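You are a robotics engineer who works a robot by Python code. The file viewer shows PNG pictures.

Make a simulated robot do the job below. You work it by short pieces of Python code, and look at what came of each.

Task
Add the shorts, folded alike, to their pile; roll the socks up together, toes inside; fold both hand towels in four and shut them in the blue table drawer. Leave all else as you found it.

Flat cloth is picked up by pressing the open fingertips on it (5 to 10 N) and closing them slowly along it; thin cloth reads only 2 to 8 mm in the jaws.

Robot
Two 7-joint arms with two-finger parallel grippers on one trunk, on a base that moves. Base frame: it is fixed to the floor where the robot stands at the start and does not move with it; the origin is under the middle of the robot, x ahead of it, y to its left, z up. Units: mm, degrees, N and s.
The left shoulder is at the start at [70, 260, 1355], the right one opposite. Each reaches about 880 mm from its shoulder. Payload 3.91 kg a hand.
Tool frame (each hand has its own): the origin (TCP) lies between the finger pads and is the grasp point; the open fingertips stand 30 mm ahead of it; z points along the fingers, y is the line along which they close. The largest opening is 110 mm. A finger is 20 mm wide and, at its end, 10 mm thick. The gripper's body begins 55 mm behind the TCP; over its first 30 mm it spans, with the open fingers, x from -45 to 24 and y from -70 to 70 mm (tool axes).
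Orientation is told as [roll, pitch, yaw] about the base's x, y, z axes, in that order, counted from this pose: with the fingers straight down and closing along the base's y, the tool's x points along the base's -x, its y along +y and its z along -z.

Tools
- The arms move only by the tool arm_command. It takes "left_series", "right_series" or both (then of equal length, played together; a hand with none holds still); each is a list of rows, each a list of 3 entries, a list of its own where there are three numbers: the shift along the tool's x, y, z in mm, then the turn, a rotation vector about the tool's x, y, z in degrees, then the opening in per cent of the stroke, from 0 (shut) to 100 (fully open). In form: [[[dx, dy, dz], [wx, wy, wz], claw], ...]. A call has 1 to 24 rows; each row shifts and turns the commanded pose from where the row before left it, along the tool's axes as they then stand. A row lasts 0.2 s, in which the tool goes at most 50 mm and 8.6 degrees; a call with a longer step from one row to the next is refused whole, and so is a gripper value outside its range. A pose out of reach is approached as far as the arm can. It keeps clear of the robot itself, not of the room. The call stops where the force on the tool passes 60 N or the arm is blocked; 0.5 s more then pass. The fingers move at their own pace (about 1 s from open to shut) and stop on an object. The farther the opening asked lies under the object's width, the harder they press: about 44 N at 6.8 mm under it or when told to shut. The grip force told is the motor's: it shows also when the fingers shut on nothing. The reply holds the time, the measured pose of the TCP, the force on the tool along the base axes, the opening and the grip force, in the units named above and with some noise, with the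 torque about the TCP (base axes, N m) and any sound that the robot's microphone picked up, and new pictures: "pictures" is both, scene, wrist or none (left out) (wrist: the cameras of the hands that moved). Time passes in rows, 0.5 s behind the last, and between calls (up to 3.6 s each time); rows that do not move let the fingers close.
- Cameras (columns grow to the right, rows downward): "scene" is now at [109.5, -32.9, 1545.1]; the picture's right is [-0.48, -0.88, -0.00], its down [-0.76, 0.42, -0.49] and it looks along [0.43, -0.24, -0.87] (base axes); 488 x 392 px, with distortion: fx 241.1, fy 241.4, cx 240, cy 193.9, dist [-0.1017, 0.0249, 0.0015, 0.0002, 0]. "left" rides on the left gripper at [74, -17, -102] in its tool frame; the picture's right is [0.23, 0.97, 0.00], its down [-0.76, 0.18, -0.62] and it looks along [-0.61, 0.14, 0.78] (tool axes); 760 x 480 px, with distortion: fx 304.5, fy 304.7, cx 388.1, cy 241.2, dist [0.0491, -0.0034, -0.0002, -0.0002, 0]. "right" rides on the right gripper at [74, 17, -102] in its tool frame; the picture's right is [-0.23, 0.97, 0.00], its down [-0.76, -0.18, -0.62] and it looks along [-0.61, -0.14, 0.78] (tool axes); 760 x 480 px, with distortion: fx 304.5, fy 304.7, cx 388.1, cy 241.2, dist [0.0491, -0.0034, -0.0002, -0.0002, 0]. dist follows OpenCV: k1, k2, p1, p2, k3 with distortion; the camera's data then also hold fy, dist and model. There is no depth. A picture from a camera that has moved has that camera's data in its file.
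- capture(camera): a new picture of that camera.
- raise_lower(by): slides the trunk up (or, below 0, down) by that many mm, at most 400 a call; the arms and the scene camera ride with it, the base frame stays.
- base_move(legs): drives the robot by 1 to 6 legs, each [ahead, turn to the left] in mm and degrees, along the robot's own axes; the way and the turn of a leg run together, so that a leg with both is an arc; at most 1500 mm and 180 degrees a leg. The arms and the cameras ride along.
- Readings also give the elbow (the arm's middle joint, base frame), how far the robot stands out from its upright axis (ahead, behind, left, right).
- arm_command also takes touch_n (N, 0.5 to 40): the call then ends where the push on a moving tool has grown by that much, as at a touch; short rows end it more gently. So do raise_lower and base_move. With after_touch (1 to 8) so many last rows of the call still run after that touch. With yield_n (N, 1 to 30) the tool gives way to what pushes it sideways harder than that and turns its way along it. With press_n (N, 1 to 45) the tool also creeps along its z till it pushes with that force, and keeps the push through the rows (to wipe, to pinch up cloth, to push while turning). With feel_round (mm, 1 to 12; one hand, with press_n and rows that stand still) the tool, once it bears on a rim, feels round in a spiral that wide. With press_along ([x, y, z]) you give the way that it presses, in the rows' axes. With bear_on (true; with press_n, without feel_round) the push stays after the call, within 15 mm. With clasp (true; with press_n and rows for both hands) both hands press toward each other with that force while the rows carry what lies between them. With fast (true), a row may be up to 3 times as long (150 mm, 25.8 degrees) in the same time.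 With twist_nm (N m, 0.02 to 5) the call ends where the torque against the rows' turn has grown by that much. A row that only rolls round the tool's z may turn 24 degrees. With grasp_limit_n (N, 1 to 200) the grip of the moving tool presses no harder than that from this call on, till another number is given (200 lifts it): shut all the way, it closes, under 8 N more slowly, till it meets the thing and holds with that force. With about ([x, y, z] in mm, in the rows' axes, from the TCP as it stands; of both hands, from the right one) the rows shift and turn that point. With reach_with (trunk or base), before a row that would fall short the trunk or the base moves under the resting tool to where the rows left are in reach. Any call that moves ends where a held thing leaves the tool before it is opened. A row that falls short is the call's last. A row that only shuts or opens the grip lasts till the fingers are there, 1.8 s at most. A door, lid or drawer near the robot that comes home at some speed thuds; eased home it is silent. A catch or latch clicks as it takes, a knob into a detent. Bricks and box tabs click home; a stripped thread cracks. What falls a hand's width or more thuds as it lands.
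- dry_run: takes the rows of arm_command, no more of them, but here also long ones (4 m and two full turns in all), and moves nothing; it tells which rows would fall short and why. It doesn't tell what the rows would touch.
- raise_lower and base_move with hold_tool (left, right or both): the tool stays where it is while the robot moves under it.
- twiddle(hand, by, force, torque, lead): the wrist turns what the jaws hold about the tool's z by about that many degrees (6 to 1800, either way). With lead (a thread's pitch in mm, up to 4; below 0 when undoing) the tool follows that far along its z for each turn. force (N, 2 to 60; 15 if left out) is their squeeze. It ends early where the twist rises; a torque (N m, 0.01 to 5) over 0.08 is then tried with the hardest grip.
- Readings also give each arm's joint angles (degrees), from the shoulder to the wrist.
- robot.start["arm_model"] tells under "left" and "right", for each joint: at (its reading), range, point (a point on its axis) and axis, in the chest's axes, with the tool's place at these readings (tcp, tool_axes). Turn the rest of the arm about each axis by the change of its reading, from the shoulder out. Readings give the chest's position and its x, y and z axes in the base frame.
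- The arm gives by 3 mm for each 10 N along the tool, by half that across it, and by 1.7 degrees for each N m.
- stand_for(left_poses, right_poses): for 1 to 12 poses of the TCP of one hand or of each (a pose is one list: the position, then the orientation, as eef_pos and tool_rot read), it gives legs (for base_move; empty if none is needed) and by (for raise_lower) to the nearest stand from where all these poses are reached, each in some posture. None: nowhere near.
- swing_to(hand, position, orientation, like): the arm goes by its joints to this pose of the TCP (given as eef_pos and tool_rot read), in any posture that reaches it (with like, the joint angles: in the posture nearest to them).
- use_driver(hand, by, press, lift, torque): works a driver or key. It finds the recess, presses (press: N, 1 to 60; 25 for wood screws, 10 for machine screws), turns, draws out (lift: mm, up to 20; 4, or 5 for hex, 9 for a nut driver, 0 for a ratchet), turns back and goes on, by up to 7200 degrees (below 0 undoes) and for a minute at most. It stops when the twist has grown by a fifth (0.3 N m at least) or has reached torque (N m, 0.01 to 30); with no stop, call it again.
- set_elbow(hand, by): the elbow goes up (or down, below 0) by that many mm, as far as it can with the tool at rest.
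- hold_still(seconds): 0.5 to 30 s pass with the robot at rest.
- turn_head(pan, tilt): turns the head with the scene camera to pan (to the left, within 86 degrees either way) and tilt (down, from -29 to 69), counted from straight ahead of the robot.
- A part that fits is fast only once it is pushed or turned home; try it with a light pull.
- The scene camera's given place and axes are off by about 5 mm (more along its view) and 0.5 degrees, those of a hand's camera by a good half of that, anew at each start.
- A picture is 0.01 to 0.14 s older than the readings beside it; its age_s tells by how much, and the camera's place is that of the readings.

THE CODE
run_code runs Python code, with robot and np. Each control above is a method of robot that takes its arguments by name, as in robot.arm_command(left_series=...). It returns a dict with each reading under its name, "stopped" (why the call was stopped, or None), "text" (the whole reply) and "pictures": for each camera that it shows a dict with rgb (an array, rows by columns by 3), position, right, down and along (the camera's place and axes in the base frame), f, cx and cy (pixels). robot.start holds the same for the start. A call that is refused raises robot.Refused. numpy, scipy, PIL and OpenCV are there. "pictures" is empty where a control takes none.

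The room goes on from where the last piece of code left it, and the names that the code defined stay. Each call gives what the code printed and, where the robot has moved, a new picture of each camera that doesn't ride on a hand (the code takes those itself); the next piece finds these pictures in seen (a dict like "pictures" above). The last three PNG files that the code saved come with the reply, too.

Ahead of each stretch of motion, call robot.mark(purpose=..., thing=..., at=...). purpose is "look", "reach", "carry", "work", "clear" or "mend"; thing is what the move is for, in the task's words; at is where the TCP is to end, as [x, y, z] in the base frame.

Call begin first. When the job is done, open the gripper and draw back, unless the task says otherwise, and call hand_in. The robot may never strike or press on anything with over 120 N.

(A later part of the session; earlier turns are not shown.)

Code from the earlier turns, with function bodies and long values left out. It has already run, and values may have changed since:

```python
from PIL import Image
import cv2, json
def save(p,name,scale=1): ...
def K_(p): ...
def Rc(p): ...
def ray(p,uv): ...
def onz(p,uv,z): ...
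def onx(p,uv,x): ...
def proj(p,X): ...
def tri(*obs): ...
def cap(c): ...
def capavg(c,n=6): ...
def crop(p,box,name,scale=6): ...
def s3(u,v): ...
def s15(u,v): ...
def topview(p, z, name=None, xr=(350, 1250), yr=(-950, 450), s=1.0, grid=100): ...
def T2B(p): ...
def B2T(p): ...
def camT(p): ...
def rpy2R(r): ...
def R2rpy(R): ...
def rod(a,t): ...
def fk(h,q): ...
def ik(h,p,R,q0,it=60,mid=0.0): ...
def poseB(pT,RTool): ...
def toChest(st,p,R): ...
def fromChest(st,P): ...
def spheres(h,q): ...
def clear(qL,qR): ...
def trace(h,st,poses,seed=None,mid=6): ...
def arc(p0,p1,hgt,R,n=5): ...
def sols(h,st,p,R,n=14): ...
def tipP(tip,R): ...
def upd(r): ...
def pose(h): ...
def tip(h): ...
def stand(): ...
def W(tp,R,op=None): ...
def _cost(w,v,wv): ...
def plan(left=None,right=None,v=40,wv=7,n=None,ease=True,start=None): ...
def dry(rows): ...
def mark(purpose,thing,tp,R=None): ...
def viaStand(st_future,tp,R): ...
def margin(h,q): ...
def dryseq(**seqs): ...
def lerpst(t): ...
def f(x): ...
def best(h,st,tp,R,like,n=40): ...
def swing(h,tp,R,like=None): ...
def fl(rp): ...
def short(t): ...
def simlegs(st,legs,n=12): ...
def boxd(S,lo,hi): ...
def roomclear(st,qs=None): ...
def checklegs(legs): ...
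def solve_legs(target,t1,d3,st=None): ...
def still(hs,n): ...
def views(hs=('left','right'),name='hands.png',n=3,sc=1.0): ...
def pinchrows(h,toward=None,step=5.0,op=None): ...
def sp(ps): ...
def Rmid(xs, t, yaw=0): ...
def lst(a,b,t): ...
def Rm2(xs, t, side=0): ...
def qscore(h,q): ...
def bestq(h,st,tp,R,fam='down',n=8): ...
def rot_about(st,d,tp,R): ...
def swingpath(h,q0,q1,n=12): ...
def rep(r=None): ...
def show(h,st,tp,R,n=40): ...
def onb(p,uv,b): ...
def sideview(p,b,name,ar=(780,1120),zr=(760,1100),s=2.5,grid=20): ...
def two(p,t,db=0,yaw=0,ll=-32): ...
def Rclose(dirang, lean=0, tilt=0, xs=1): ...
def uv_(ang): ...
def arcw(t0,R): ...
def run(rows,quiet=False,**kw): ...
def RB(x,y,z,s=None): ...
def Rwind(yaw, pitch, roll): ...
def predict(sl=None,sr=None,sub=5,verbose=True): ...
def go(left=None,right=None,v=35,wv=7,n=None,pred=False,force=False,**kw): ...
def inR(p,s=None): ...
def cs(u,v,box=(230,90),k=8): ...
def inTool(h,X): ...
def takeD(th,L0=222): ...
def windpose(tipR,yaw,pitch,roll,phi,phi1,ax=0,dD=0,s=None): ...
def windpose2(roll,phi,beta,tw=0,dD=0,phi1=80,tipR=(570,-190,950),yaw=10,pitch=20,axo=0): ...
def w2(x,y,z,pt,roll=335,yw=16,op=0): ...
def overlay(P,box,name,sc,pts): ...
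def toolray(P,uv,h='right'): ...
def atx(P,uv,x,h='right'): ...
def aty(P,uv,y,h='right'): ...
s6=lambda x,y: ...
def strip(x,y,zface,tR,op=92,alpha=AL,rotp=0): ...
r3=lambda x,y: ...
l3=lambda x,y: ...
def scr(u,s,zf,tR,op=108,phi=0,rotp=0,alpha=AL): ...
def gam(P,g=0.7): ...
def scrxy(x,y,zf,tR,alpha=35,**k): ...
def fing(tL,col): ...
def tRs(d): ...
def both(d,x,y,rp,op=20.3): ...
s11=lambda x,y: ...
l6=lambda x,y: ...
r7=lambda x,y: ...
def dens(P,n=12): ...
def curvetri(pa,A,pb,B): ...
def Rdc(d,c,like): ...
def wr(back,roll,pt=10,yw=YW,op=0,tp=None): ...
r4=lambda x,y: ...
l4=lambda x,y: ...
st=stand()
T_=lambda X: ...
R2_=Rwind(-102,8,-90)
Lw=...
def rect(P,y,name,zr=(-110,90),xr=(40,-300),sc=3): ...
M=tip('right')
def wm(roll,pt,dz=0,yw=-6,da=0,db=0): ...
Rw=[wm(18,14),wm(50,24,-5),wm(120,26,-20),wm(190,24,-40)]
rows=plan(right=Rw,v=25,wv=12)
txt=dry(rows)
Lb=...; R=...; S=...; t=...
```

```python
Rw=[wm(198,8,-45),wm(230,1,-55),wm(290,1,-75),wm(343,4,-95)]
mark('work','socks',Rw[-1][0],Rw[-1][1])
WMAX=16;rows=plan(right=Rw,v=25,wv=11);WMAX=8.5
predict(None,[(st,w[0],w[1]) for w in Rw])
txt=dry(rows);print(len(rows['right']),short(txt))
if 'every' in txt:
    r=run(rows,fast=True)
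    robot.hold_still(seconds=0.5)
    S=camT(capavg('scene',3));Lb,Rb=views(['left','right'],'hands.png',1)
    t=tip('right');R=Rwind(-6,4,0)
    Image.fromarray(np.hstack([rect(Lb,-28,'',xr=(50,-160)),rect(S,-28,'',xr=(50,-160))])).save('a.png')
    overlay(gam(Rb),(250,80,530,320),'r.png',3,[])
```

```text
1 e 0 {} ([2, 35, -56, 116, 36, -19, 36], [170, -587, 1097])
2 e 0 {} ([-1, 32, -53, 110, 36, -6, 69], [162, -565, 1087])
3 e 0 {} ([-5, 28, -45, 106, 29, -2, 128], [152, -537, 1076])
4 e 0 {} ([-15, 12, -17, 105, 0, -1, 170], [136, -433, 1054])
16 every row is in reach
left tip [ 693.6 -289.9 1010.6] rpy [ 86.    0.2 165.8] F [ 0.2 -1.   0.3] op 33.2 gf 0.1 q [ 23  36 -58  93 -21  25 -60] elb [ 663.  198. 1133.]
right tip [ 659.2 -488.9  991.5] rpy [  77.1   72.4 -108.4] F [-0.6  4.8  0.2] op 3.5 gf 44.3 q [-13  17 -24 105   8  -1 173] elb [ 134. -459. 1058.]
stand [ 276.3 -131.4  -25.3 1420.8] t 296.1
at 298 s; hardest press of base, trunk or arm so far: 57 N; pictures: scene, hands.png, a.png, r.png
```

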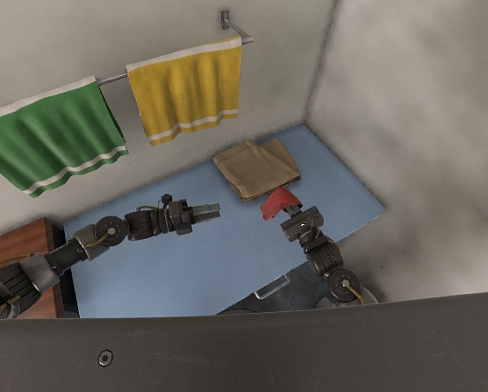

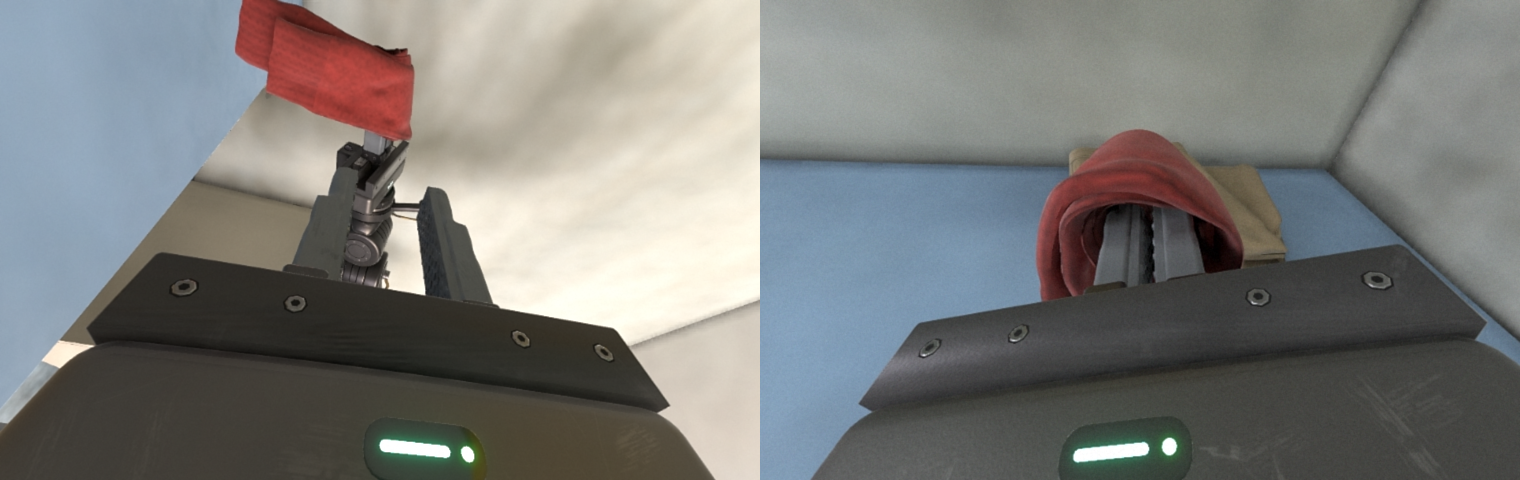

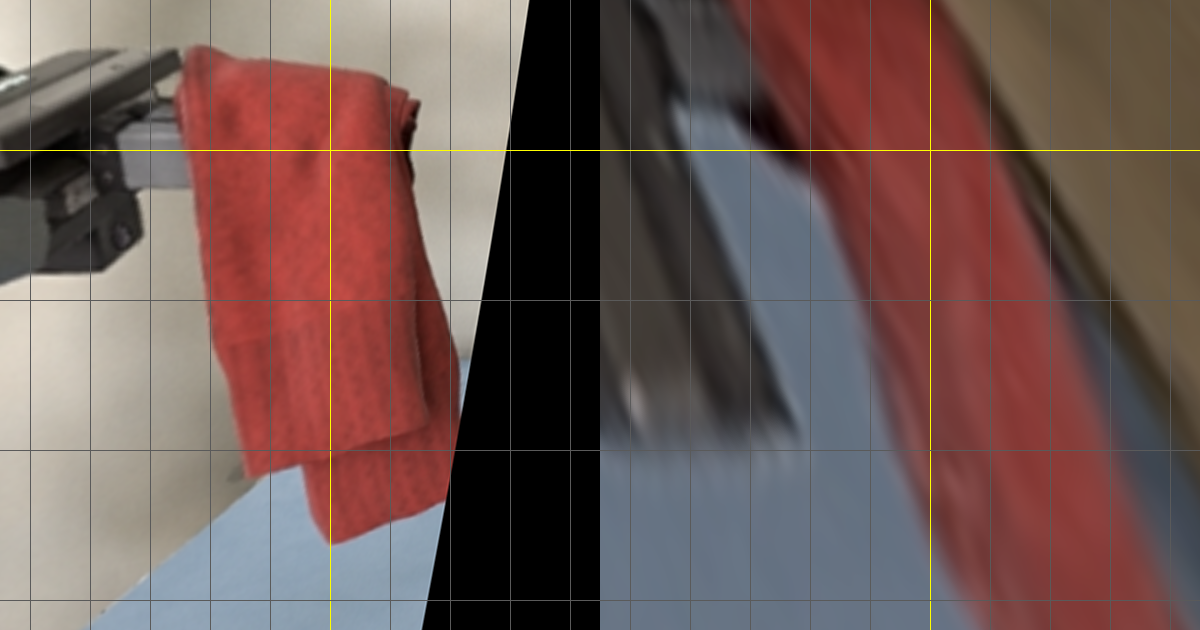

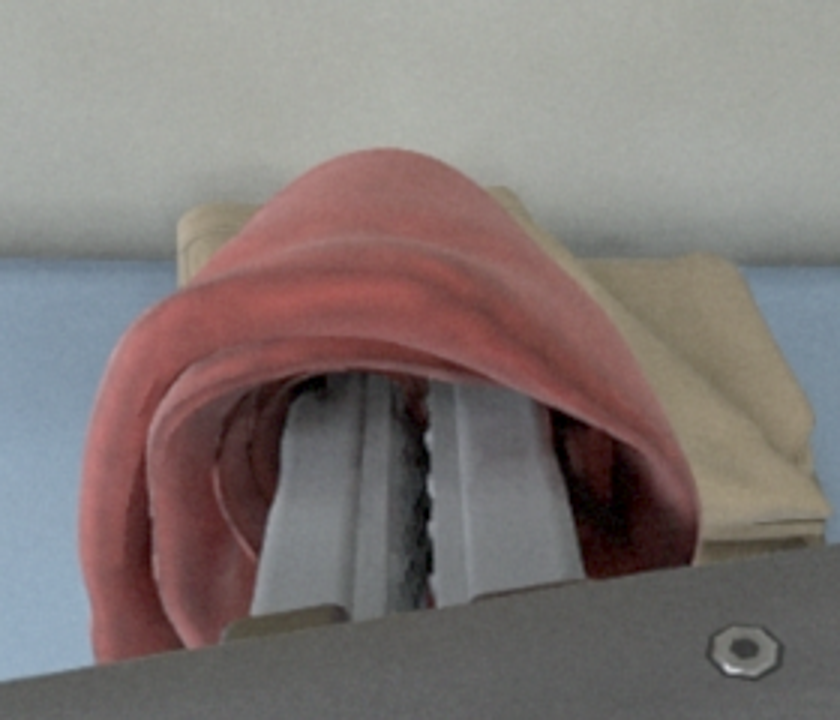

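```python
def ws(a,b,z,pt,roll=337,yw=-6): return W([a,b,z],Rwind(yw,pt,roll),0)
Rw=[ws(648,-560,965,7,338,-8),ws(642,-600,925,9,338,-9),ws(640,-584,895,10,338,-8),ws(640,-552,860,12,338,-7),ws(640,-518,828,13,338),ws(640,-482,811,14,338)]
RP=Rwind(-96,35,-90)
Lw=[W([690,-300,995],Rwind(-103,8,-90),30),W([685,-315,975],Rwind(-102,13,-90),24),W([680,-335,950],Rwind(-100,19,-90),16),W([672,-360,925],Rwind(-99,25,-90),8),W([665,-395,900],Rwind(-97,31,-90),0),W([658,-430,880],RP,0)]
predict([(st,w[0],w[1]) for w in Lw+[W([655,-492,805],RP)]],[(st,w[0],w[1]) for w in Rw+Rw[-1:]])
mark('carry','socks',Rw[-1][0],Rw[-1][1])
r=go(left=Lw,right=Rw,v=20)
if r:
    Lb,Rb=views(['left','right'],'hands.png',3)
    overlay(gam(Lb),(230,20,530,260),'l.png',4,[]);overlay(gam(Rb),(250,80,560,320),'r.png',3,[])
```

```text
1 e 0 {} ([23, 35, -60, 94, -21, 19, -60], [664, 192, 1129]) ([-14, 16, -10, 100, -5, 0, 170], [136, -459, 1057])
2 e 0 {} ([24, 33, -61, 93, -22, 13, -60], [665, 178, 1124]) ([-11, 16, -5, 91, -10, 5, 170], [149, -468, 1056])
3 e 0 {'table': 74} ([25, 30, -63, 92, -22, 4, -60], [663, 157, 1117]) ([-11, 14, -6, 86, -10, 9, 168], [155, -462, 1054])
4 e 0 {'table': 42} ([26, 26, -65, 90, -23, -4, -60], [663, 127, 1110]) ([-11, 12, -9, 81, -9, 11, 165], [163, -446, 1050])
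5 e 0 {'table': 12} ([28, 19, -67, 85, -23, -11, -59], [659, 84, 1103]) ([-10, 9, -11, 74, -8, 15, 161], [174, -431, 1046])
6 e 0 {'arms': 72, 'table': -3} ([30, 13, -68, 78, -23, -15, -59], [652, 40, 1101]) ([-11, 6, -13, 72, -6, 16, 158], [179, -409, 1044])
7 e 0 {'arms': 0, 'table': -3} ([33, -4, -71, 42, -18, 2, -67], [617, -68, 1110]) ([-11, 6, -13, 72, -6, 16, 158], [179, -409, 1044])
left tip [ 657.8 -430.4  880.5] rpy [ 5.520e+01 -1.000e-01  1.742e+02] F [ 0.3 -0.4  1.1] op 0.0 gf 33.8 q [ 30  13 -68  77 -23 -15 -59] elb [ 651.   39. 1101.]
right tip [ 640.3 -482.   811.1] rpy [  56.6   63.8 -126.7] F [-0.6  4.1  0.3] op 3.5 gf 43.9 q [-11   3  -7  72 -12  15 153] elb [ 184. -392. 1043.]
stand [ 276.3 -131.4  -25.3 1420.2] t 302.2
at 302 s; hardest press of base, trunk or arm so far: 57 N; pictures: scene, hands.png, l.png, r.png
```

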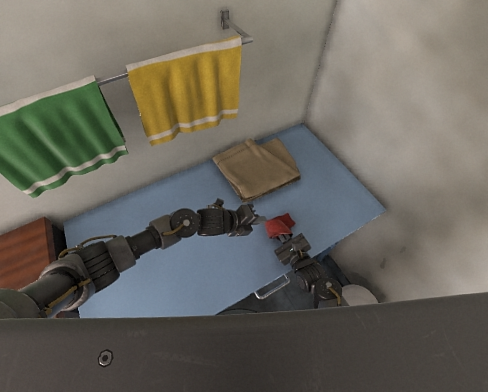

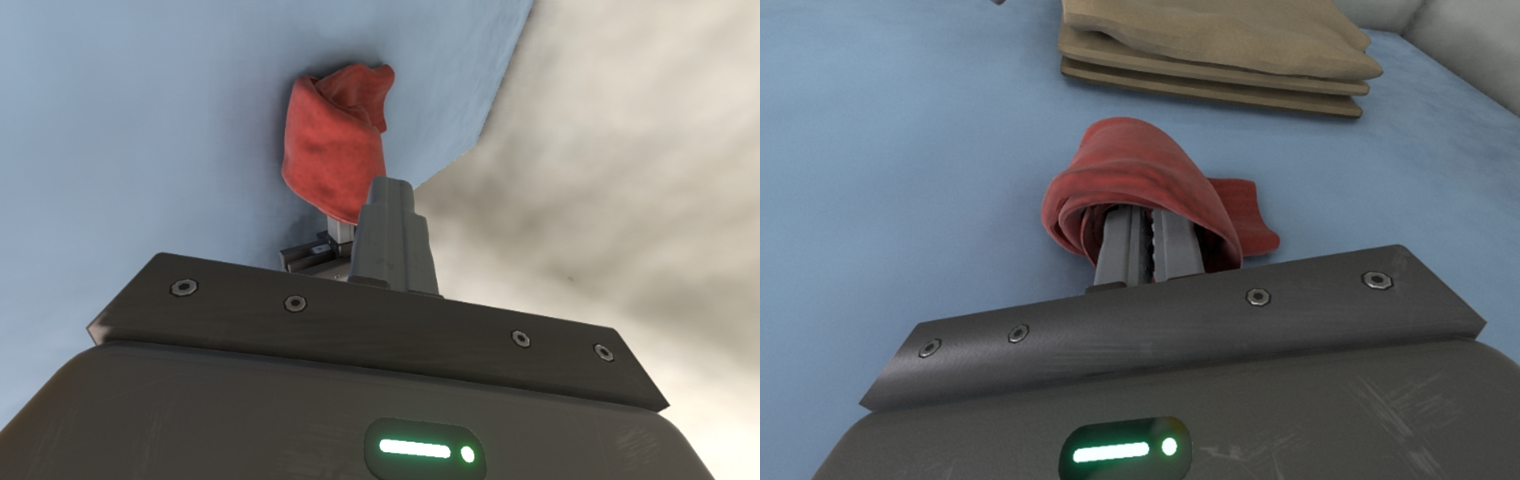

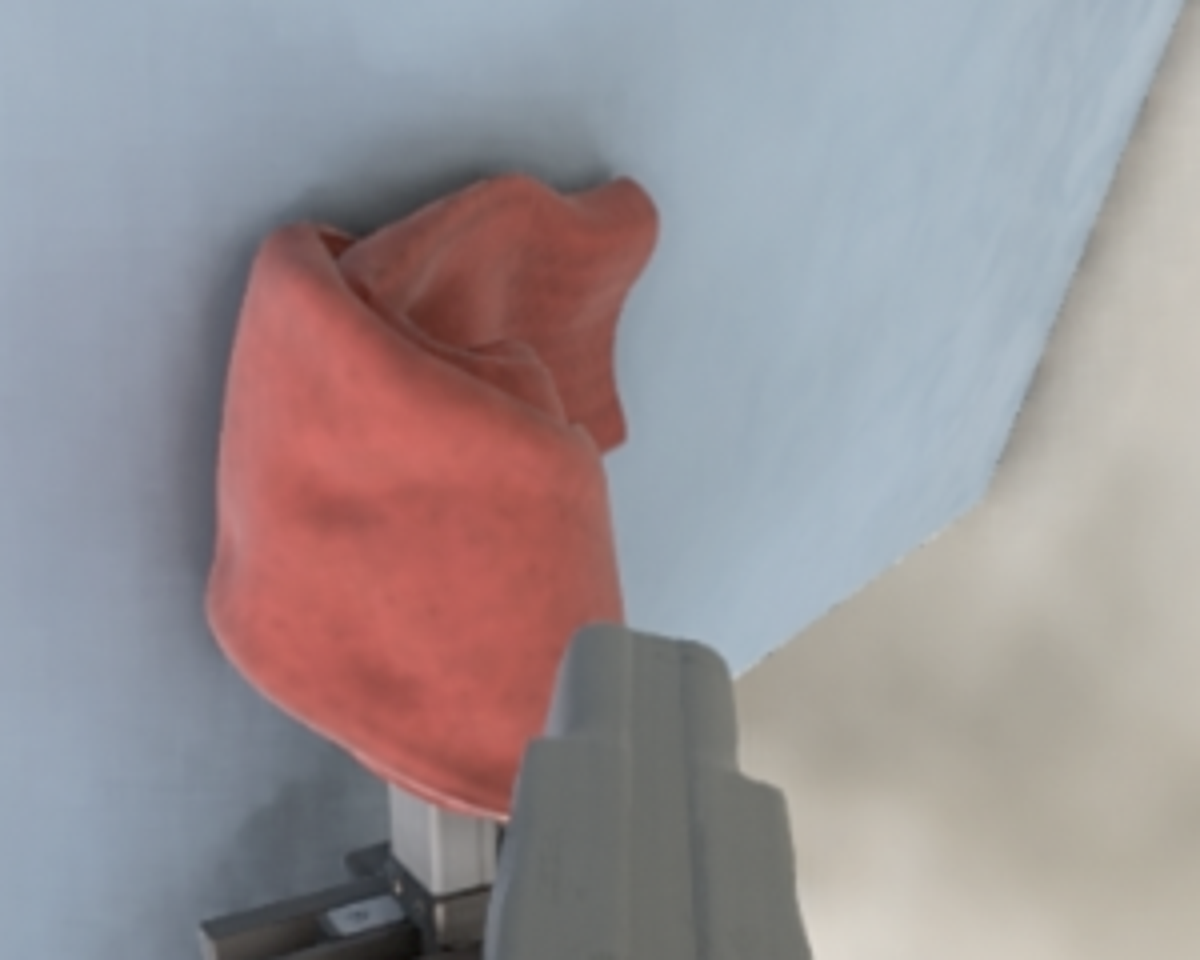

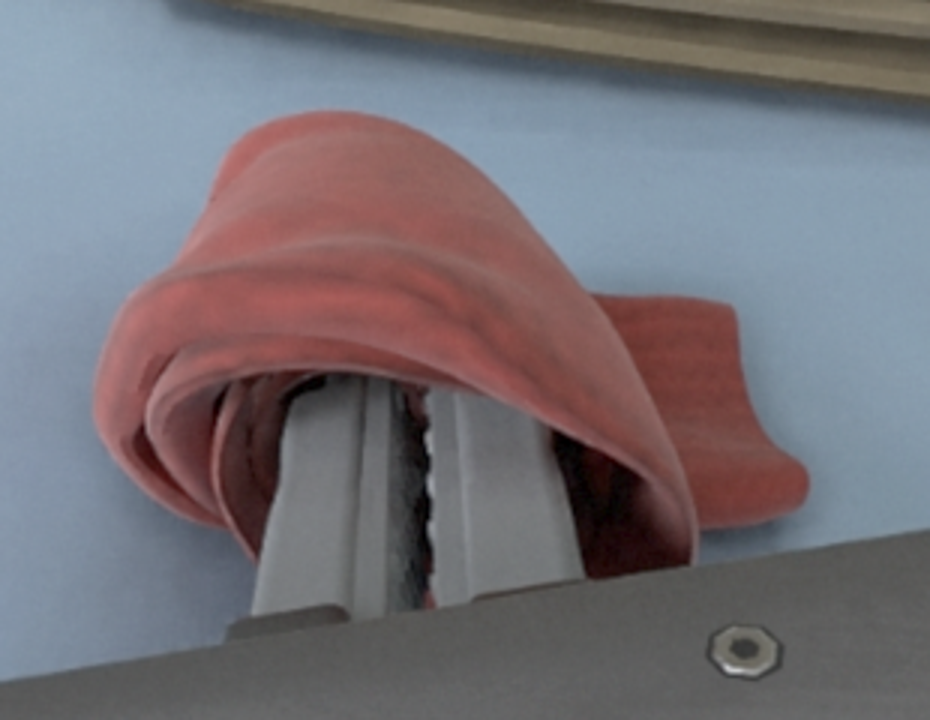

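```python
r3=lambda x,y:(250+x/3-.5,80+y/3-.5);l4=lambda x,y:(230+x/4-.5,20+y/4-.5)
t=tip('right');R=pose('right')[1];print(t)
print('far edge');curvetri(Lb,[l4(*p) for p in((345,280),(400,335),(470,370),(540,410),(580,430),(603,470))],Rb,[r3(*p) for p in((205,210),(225,155),(260,125),(330,110),(400,122),(460,158),(520,215),(590,295))])
print('tail',[onz(Lb,l4(*p),784).round().tolist() for p in((640,182),(625,440),(515,177),(300,226),(210,600))],[onz(Rb,r3(*p),784).round().tolist() for p in((735,305),(808,490),(600,295))])
S=camT(capavg('scene',10));overlay(gam(S),(245,195,325,265),'s.png',12,[(t,'yellow'),(t+R[:,2]*20,'cyan')]);topview(S,815,'top.png',(560,740),(-580,-400),5,20)
```

```text
[ 640.33795723 -481.95606481  811.10878594]
far edge
[316.  90.] (array([ 680.4, -448.7,  813. ]), [0.2, 0.2]) 0.8333333333333334
[330. 103.] (array([ 675.4, -451.8,  820.8]), [0.1, 0.1]) 1.4166666666666667
[347. 112.] (array([ 671.9, -458.3,  828. ]), [0.2, 0.2]) 2.25
[364. 122.] (array([ 666.3, -468.1,  834.1]), [0.0, 0.0]) 3.1666666666666665
[374. 127.] (array([ 662.1, -476.1,  836.2]), [0.1, 0.1]) 3.9166666666666665
[380. 137.] (array([ 654.1, -483.1,  837.3]), [0.0, 0.0]) 4.75
tail [[673.0, -562.0, 784.0], [615.0, -573.0, 784.0], [678.0, -521.0, 784.0], [676.0, -468.0, 784.0], [618.0, -445.0, 784.0]] [[687.0, -564.0, 784.0], [634.0, -564.0, 784.0], [687.0, -531.0, 784.0]]
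at 302 s; hardest press of base, trunk or arm so far: 57 N; pictures: s.png, top.png
```

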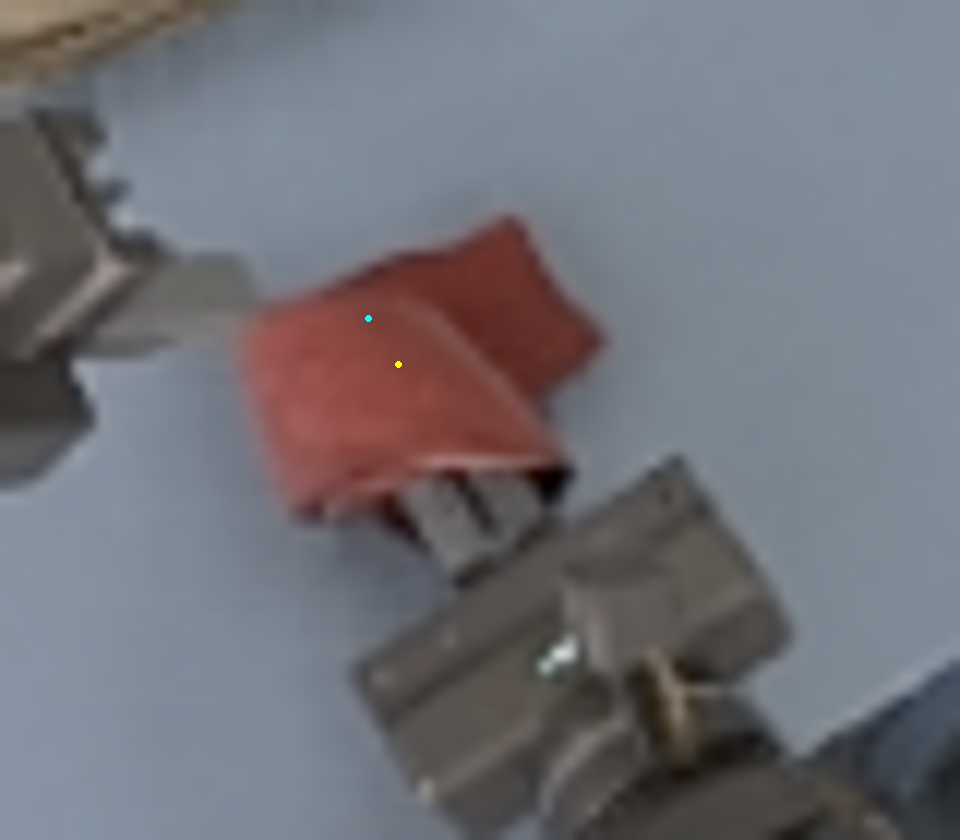

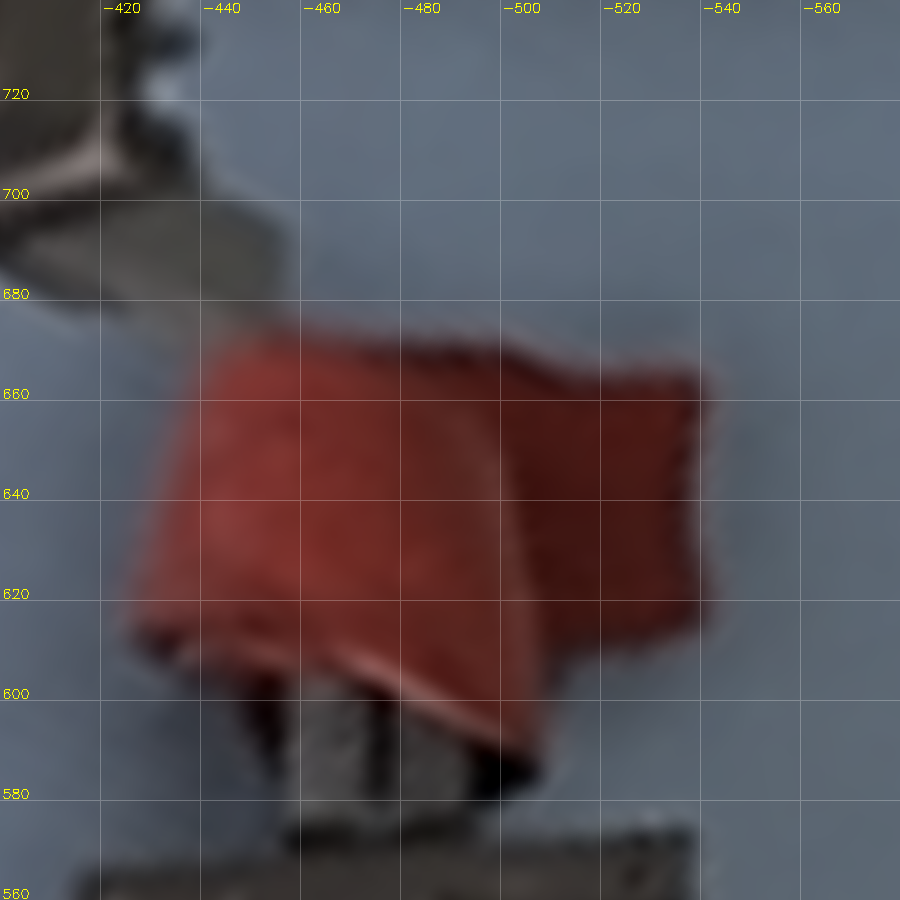

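```python
wR=ws(640,-491,806,18,352)
RP=Rwind(-96,38,-90)
Lw=[W([658,-470,865],RP,0),W([658,-492,846],RP,0)]
predict([(st,w[0],w[1]) for w in Lw+[W([658,-492,805],RP)]],[(st,w[0],w[1]) for w in [wR]*3])
mark('work','socks',[658,-492,808],RP)
r=go(left=Lw,right=[ws(640,-487,808,16,345),wR],v=16,wv=4)
Lb,Rb=views(['left','right'],'hands.png',2)
overlay(gam(Lb),(230,60,530,300),'l.png',3,[(np.array([658,-487,z]),'yellow') for z in(830,815,800)]);overlay(gam(Rb),(250,60,560,320),'r.png',3,[(np.array([658,-487,z]),'yellow') for z in(830,815,800)])
```

```text
1 e 0 {'arms': 48, 'table': -1} ([33, 5, -69, 67, -24, -15, -59], [648, -12, 1108]) ([-11, 2, -2, 74, -16, 9, 165], [187, -387, 1043])
2 e 0 {'arms': 26, 'table': 9} ([34, 0, -70, 57, -22, -11, -62], [638, -45, 1112]) ([-11, 2, -2, 74, -16, 9, 165], [187, -387, 1043])
3 e 0 {'arms': 3, 'table': 9} ([34, -4, -72, 43, -20, -2, -65], [622, -71, 1114]) ([-11, 2, -2, 74, -16, 9, 165], [187, -387, 1043])
left tip [ 658.6 -492.1  846.4] rpy [ 5.210e+01 -1.000e-01  1.737e+02] F [ 0.3 -0.5  0.9] op 0.0 gf 34.5 q [ 34   0 -70  56 -23 -10 -62] elb [ 637.  -46. 1114.]
right tip [ 639.9 -491.1  806.2] rpy [  22.5   70.5 -162. ] F [-0.8  4.2  0.8] op 3.5 gf 44.0 q [-10   0   1  73 -20   8 163] elb [ 191. -379. 1043.]
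stand [ 276.3 -131.4  -25.3 1420.5] t 303.8
at 305 s; hardest press of base, trunk or arm so far: 57 N; pictures: scene, hands.png, l.png, r.png
```

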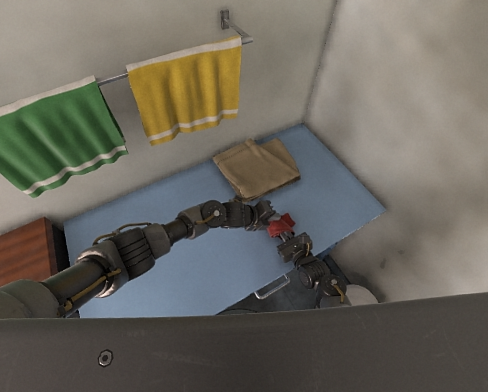

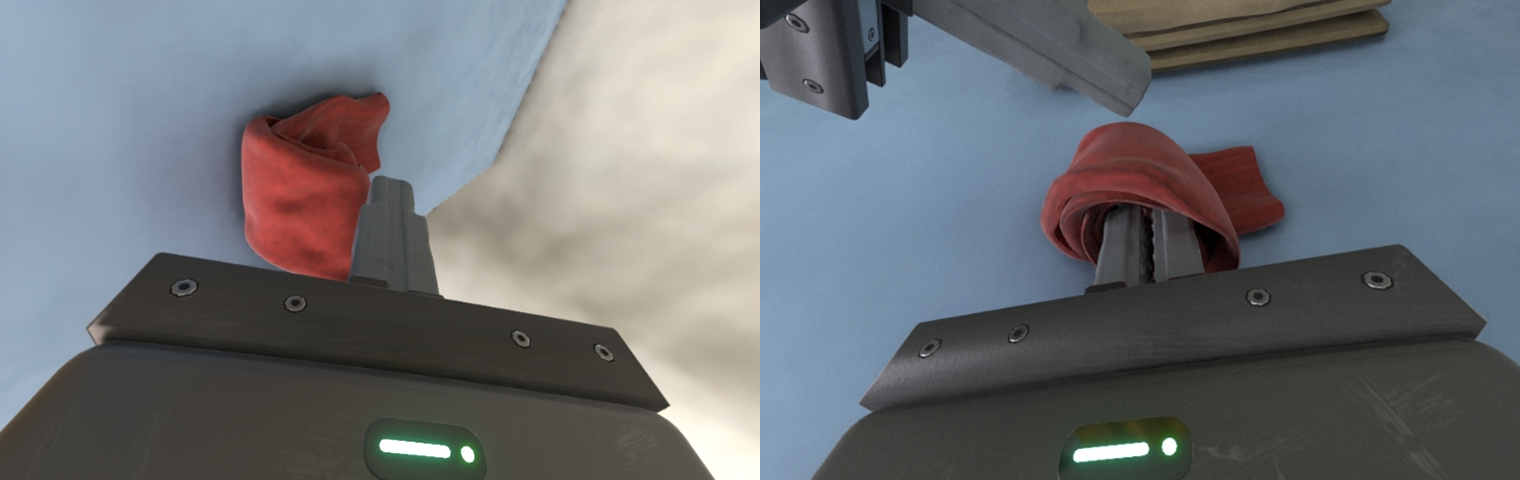

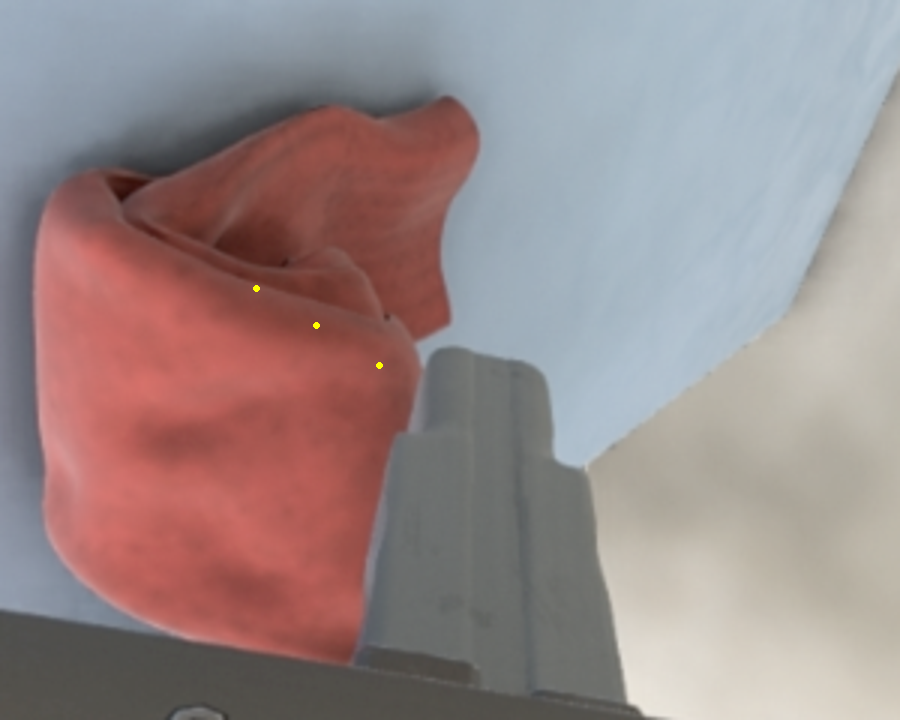

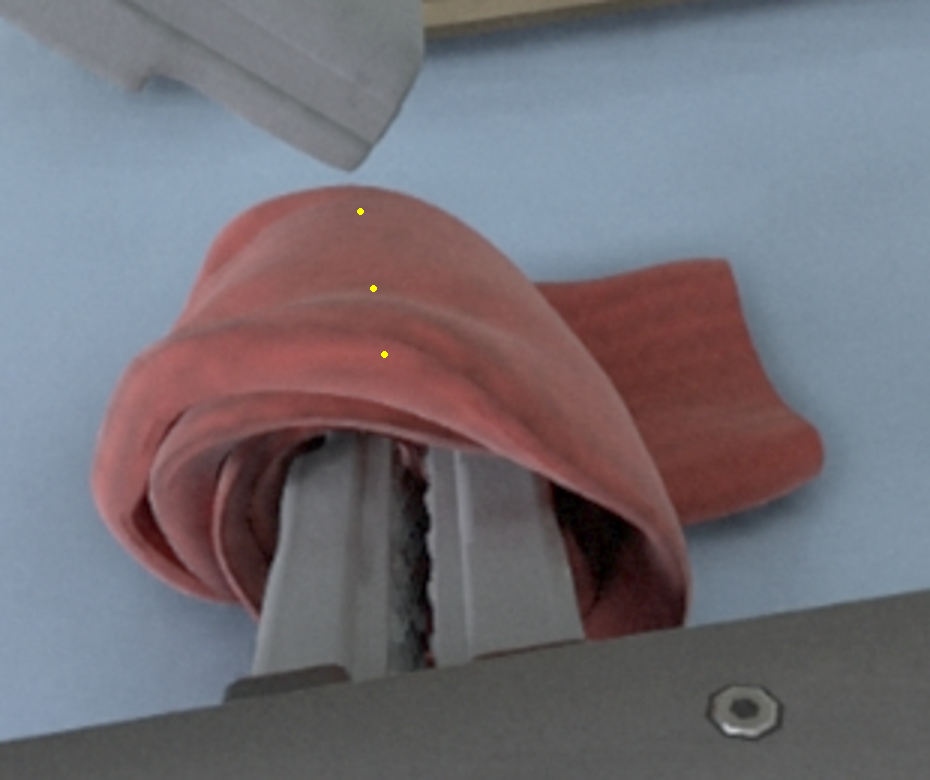

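```python
r=go(left=W([656.5,-491,796],RP,0),n=12,touch_n=6)
print(r['stopped'])
Lb,Rb=views(['left','right'],'hands.png',2)
overlay(gam(Lb),(250,80,530,300),'l.png',4,[]);overlay(gam(Rb),(250,60,560,320),'r.png',3,[])
```

```text
STOPPED stopped in row 9 (left hand): the force on the tool changed by as much as was asked; the commanded pose now lies on the row's line, as far along as the tool got
   stopped in row 9 (left hand) : the force on the tool changed by as much as was asked; the commanded pose now lies on the row's line, as far along as the tool got
left tip [ 659.2 -491.5  815.4] rpy [ 52.2   0.2 174.6] F [ 3.7 -0.7  0.9] op 0.0 gf 33.7 q [ 34  -3 -71  47 -20  -4 -64] elb [ 623.  -62. 1113.]
right tip [ 637.9 -491.   804.6] rpy [  22.5   70.1 -162. ] F [-3.5  4.1  0.5] op 3.5 gf 44.2 q [-11   0   1  73 -20   8 163] elb [ 189. -379. 1043.]
stand [ 276.3 -131.4  -25.3 1420.5] t 311.4
stopped in row 9 (left hand): the force on the tool changed by as much as was asked; the commanded pose now lies on the row's line, as far along as the tool got
at 312 s; hardest press of base, trunk or arm so far: 57 N; pictures: scene, hands.png, l.png, r.png
```

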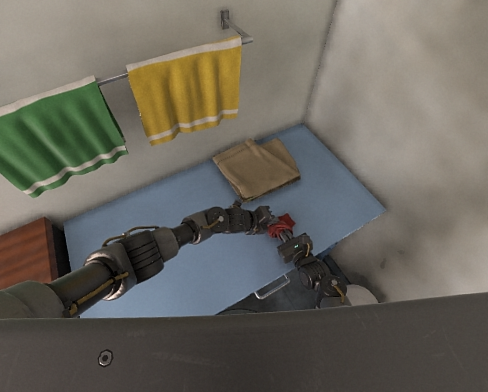

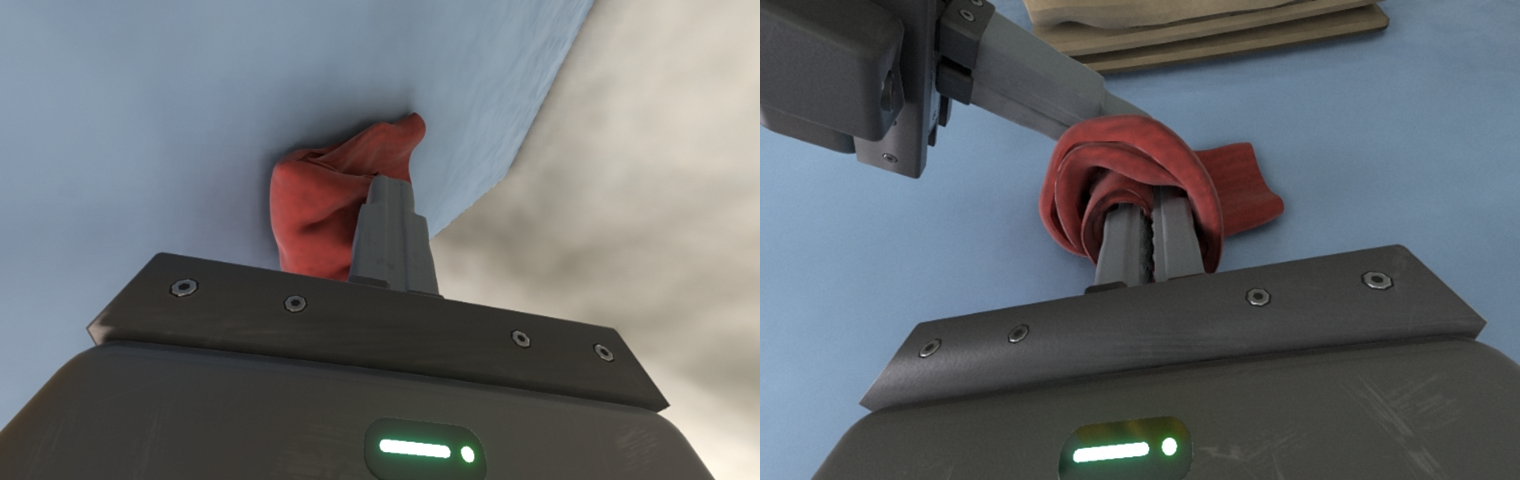

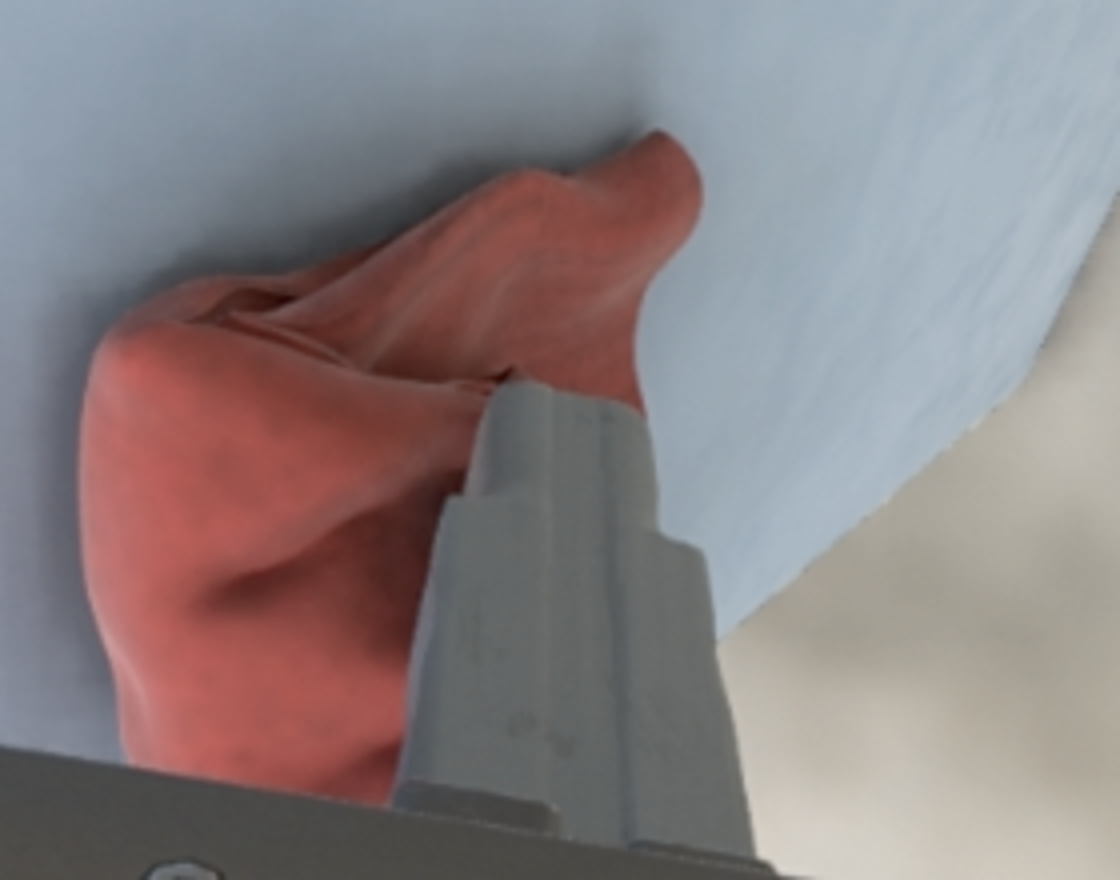

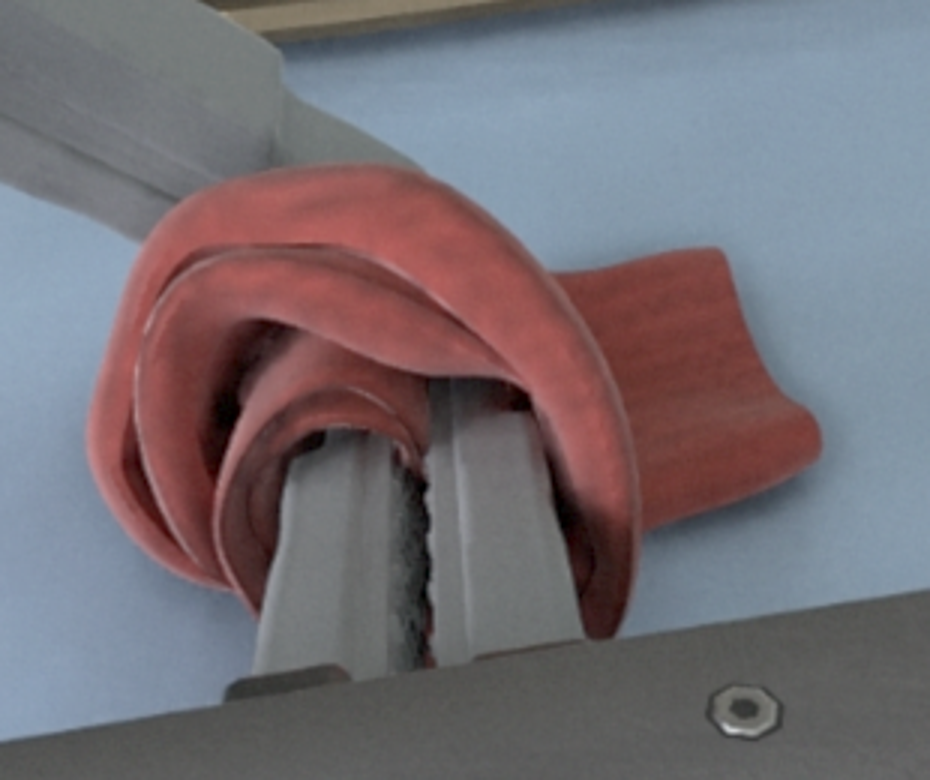

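```python
tR=tip('right');RR=pose('right')[1]
r=go(left=W([658,-491,810],RP,0),right=W(tR+[-4,0.5,1.5],RR,12),n=3)
r=go(left=W([655,-491,794],RP,0),n=4,touch_n=8)
Lb,Rb=views(['left','right'],'hands.png',2)
overlay(gam(Lb),(250,80,530,300),'l.png',4,[]);overlay(gam(Rb),(250,60,560,320),'r.png',3,[])
```

```text
left tip [ 656.6 -490.4  810.5] rpy [5.170e+01 1.000e-01 1.735e+02] F [ 1.4 -0.7  2.7] op 0.0 gf 34.2 q [ 34  -3 -72  45 -20  -3 -65] elb [ 624.  -66. 1114.]
right tip [ 634.4 -490.4  805.7] rpy [  22.4   69.8 -162.1] F [-1.6  4.4 -1. ] op 11.9 gf 0.0 q [-11  -1   4  74 -22   7 161] elb [ 189. -372. 1043.]
stand [ 276.3 -131.4  -25.3 1420.4] t 312.9
left tip [ 656.  -492.1  795.9] rpy [ 5.240e+01 -1.000e-01  1.742e+02] F [ 3.1 -1.   6.4] op 0.0 gf 33.7 q [ 34  -6 -72  38 -19   2 -66] elb [ 614.  -81. 1116.]
right tip [ 634.  -490.1  805.4] rpy [  22.2   69.7 -162.2] F [-2.4  5.  -2.4] op 11.9 gf 0.1 q [-11  -1   4  74 -22   6 161] elb [ 189. -372. 1043.]
stand [ 276.3 -131.4  -25.3 1420.5] t 314.4
at 315 s; hardest press of base, trunk or arm so far: 57 N; pictures: scene, hands.png, l.png, r.png
```

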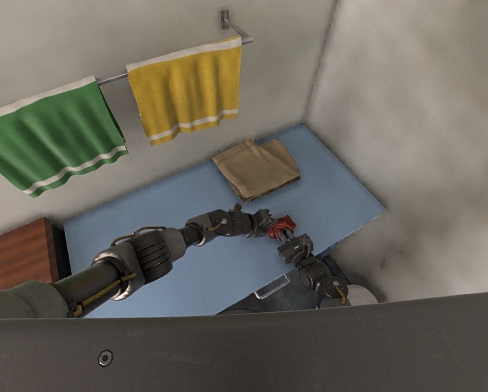

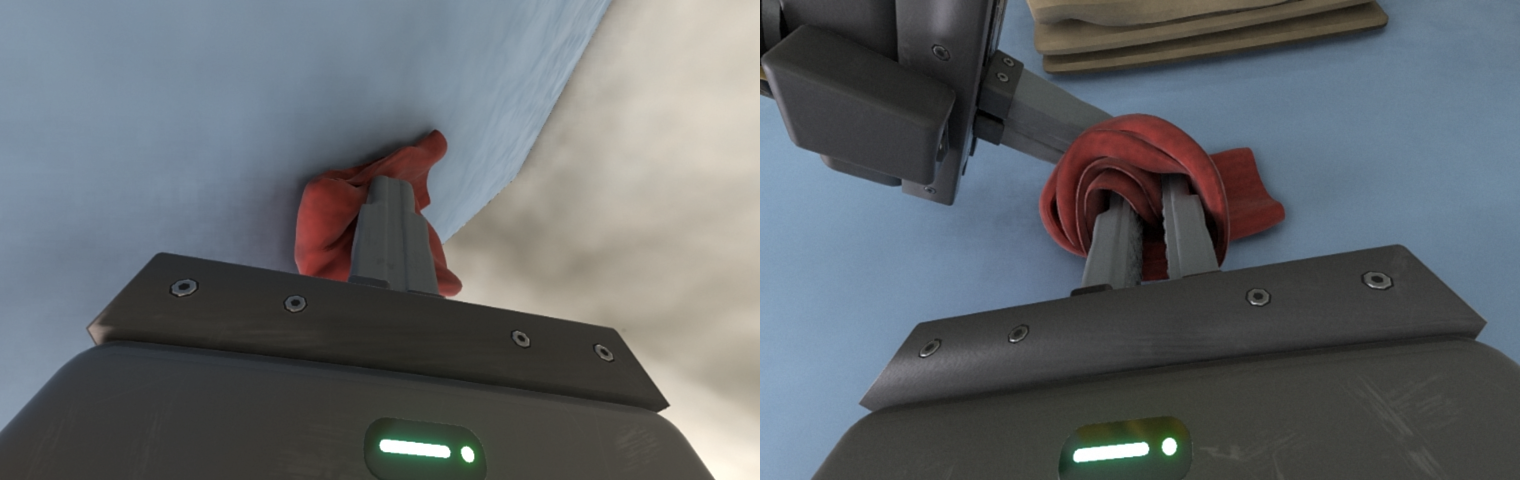

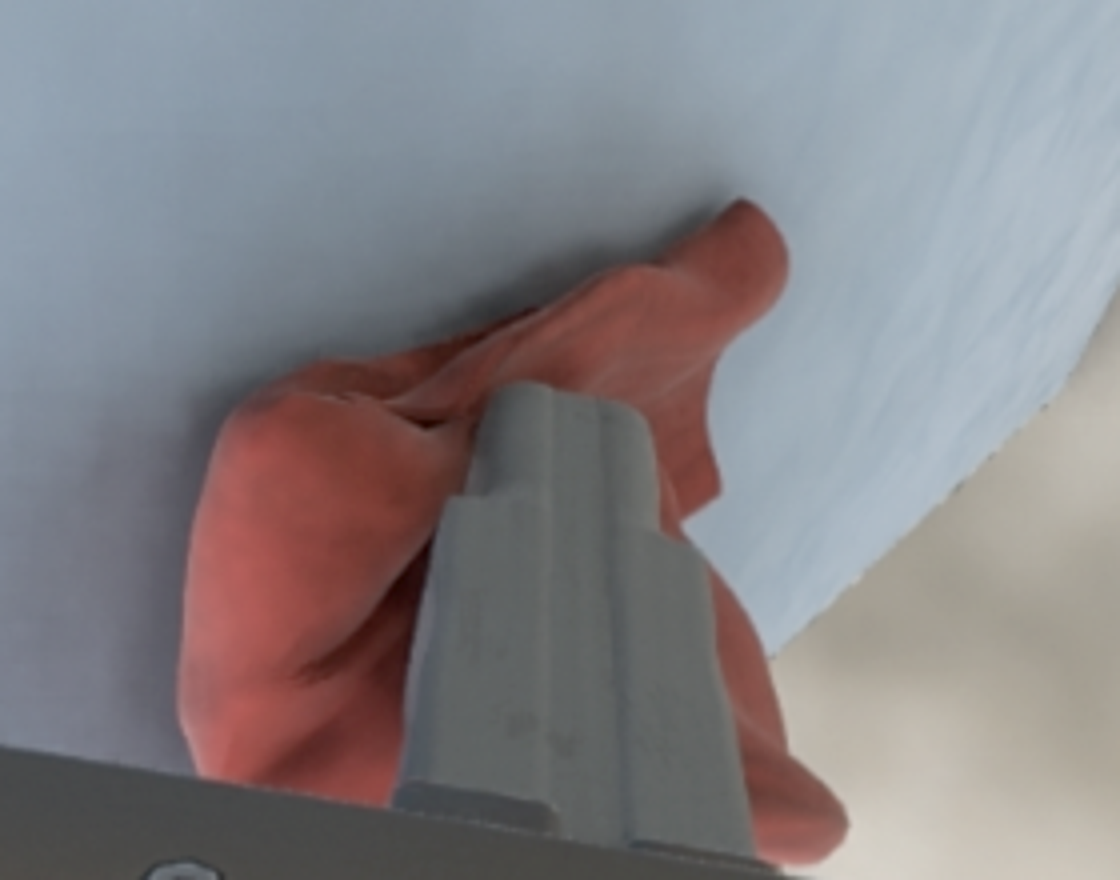

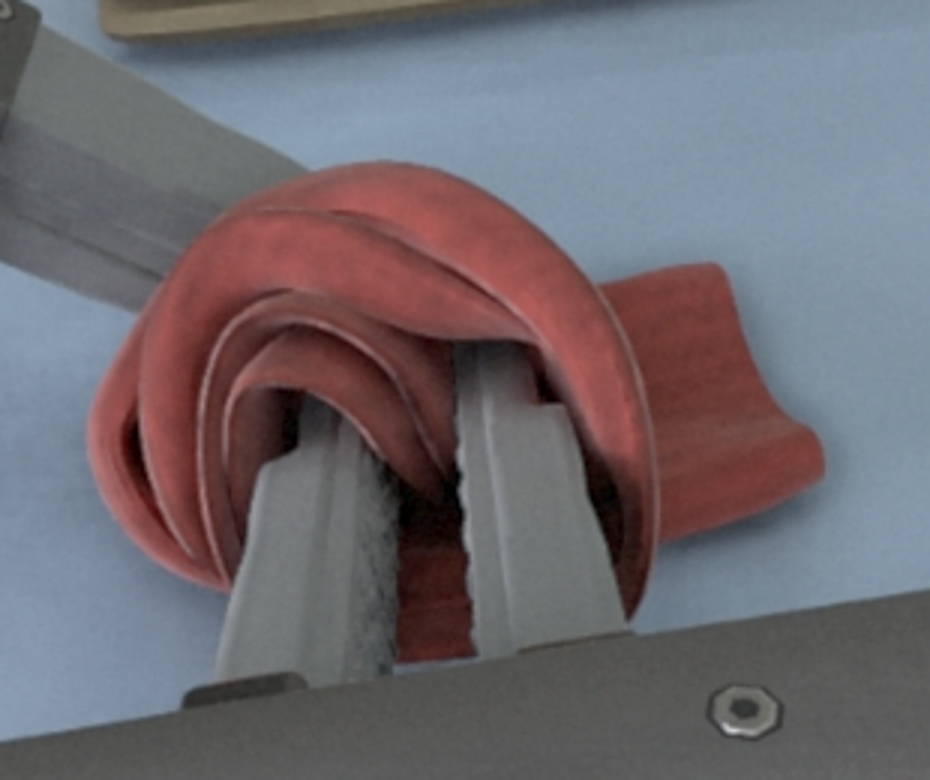

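```python
tR=tip('right');RR=pose('right')[1]
Rw=[W(tR+[-12,0.5,1.5],RR,12),W(tR+[-40,1,8],RR,12),W(tR+[-80,-8,24],Rwind(-5,21,345),12)]
mark('clear','socks',Rw[-1][0],Rw[-1][1])
wl=W([655,-491,793],RP,0)
r=go(left=[wl,wl,wl],right=Rw,v=10)
Lb,Rb=views(['left','right'],'hands.png',2)
overlay(gam(Lb),(250,80,530,300),'l.png',4,[]);overlay(gam(Rb),(280,40,520,240),'r.png',5,[])
```

```text
left tip [ 653.2 -491.5  793.6] rpy [5.210e+01 1.000e-01 1.741e+02] F [ 1.8 -0.6  7.6] op 0.0 gf 34.3 q [ 34  -6 -72  38 -18   1 -66] elb [ 612.  -81. 1115.]
right tip [ 554.5 -499.1  828.9] rpy [  33.9   64.9 -148.4] F [-0.8  3.8  0.2] op 12.2 gf 0.1 q [-22   3   6  88 -25   3 160] elb [ 110. -369. 1060.]
stand [ 276.3 -131.4  -25.3 1420.4] t 317.4
at 317 s; hardest press of base, trunk or arm so far: 57 N; pictures: scene, hands.png, l.png, r.png
```

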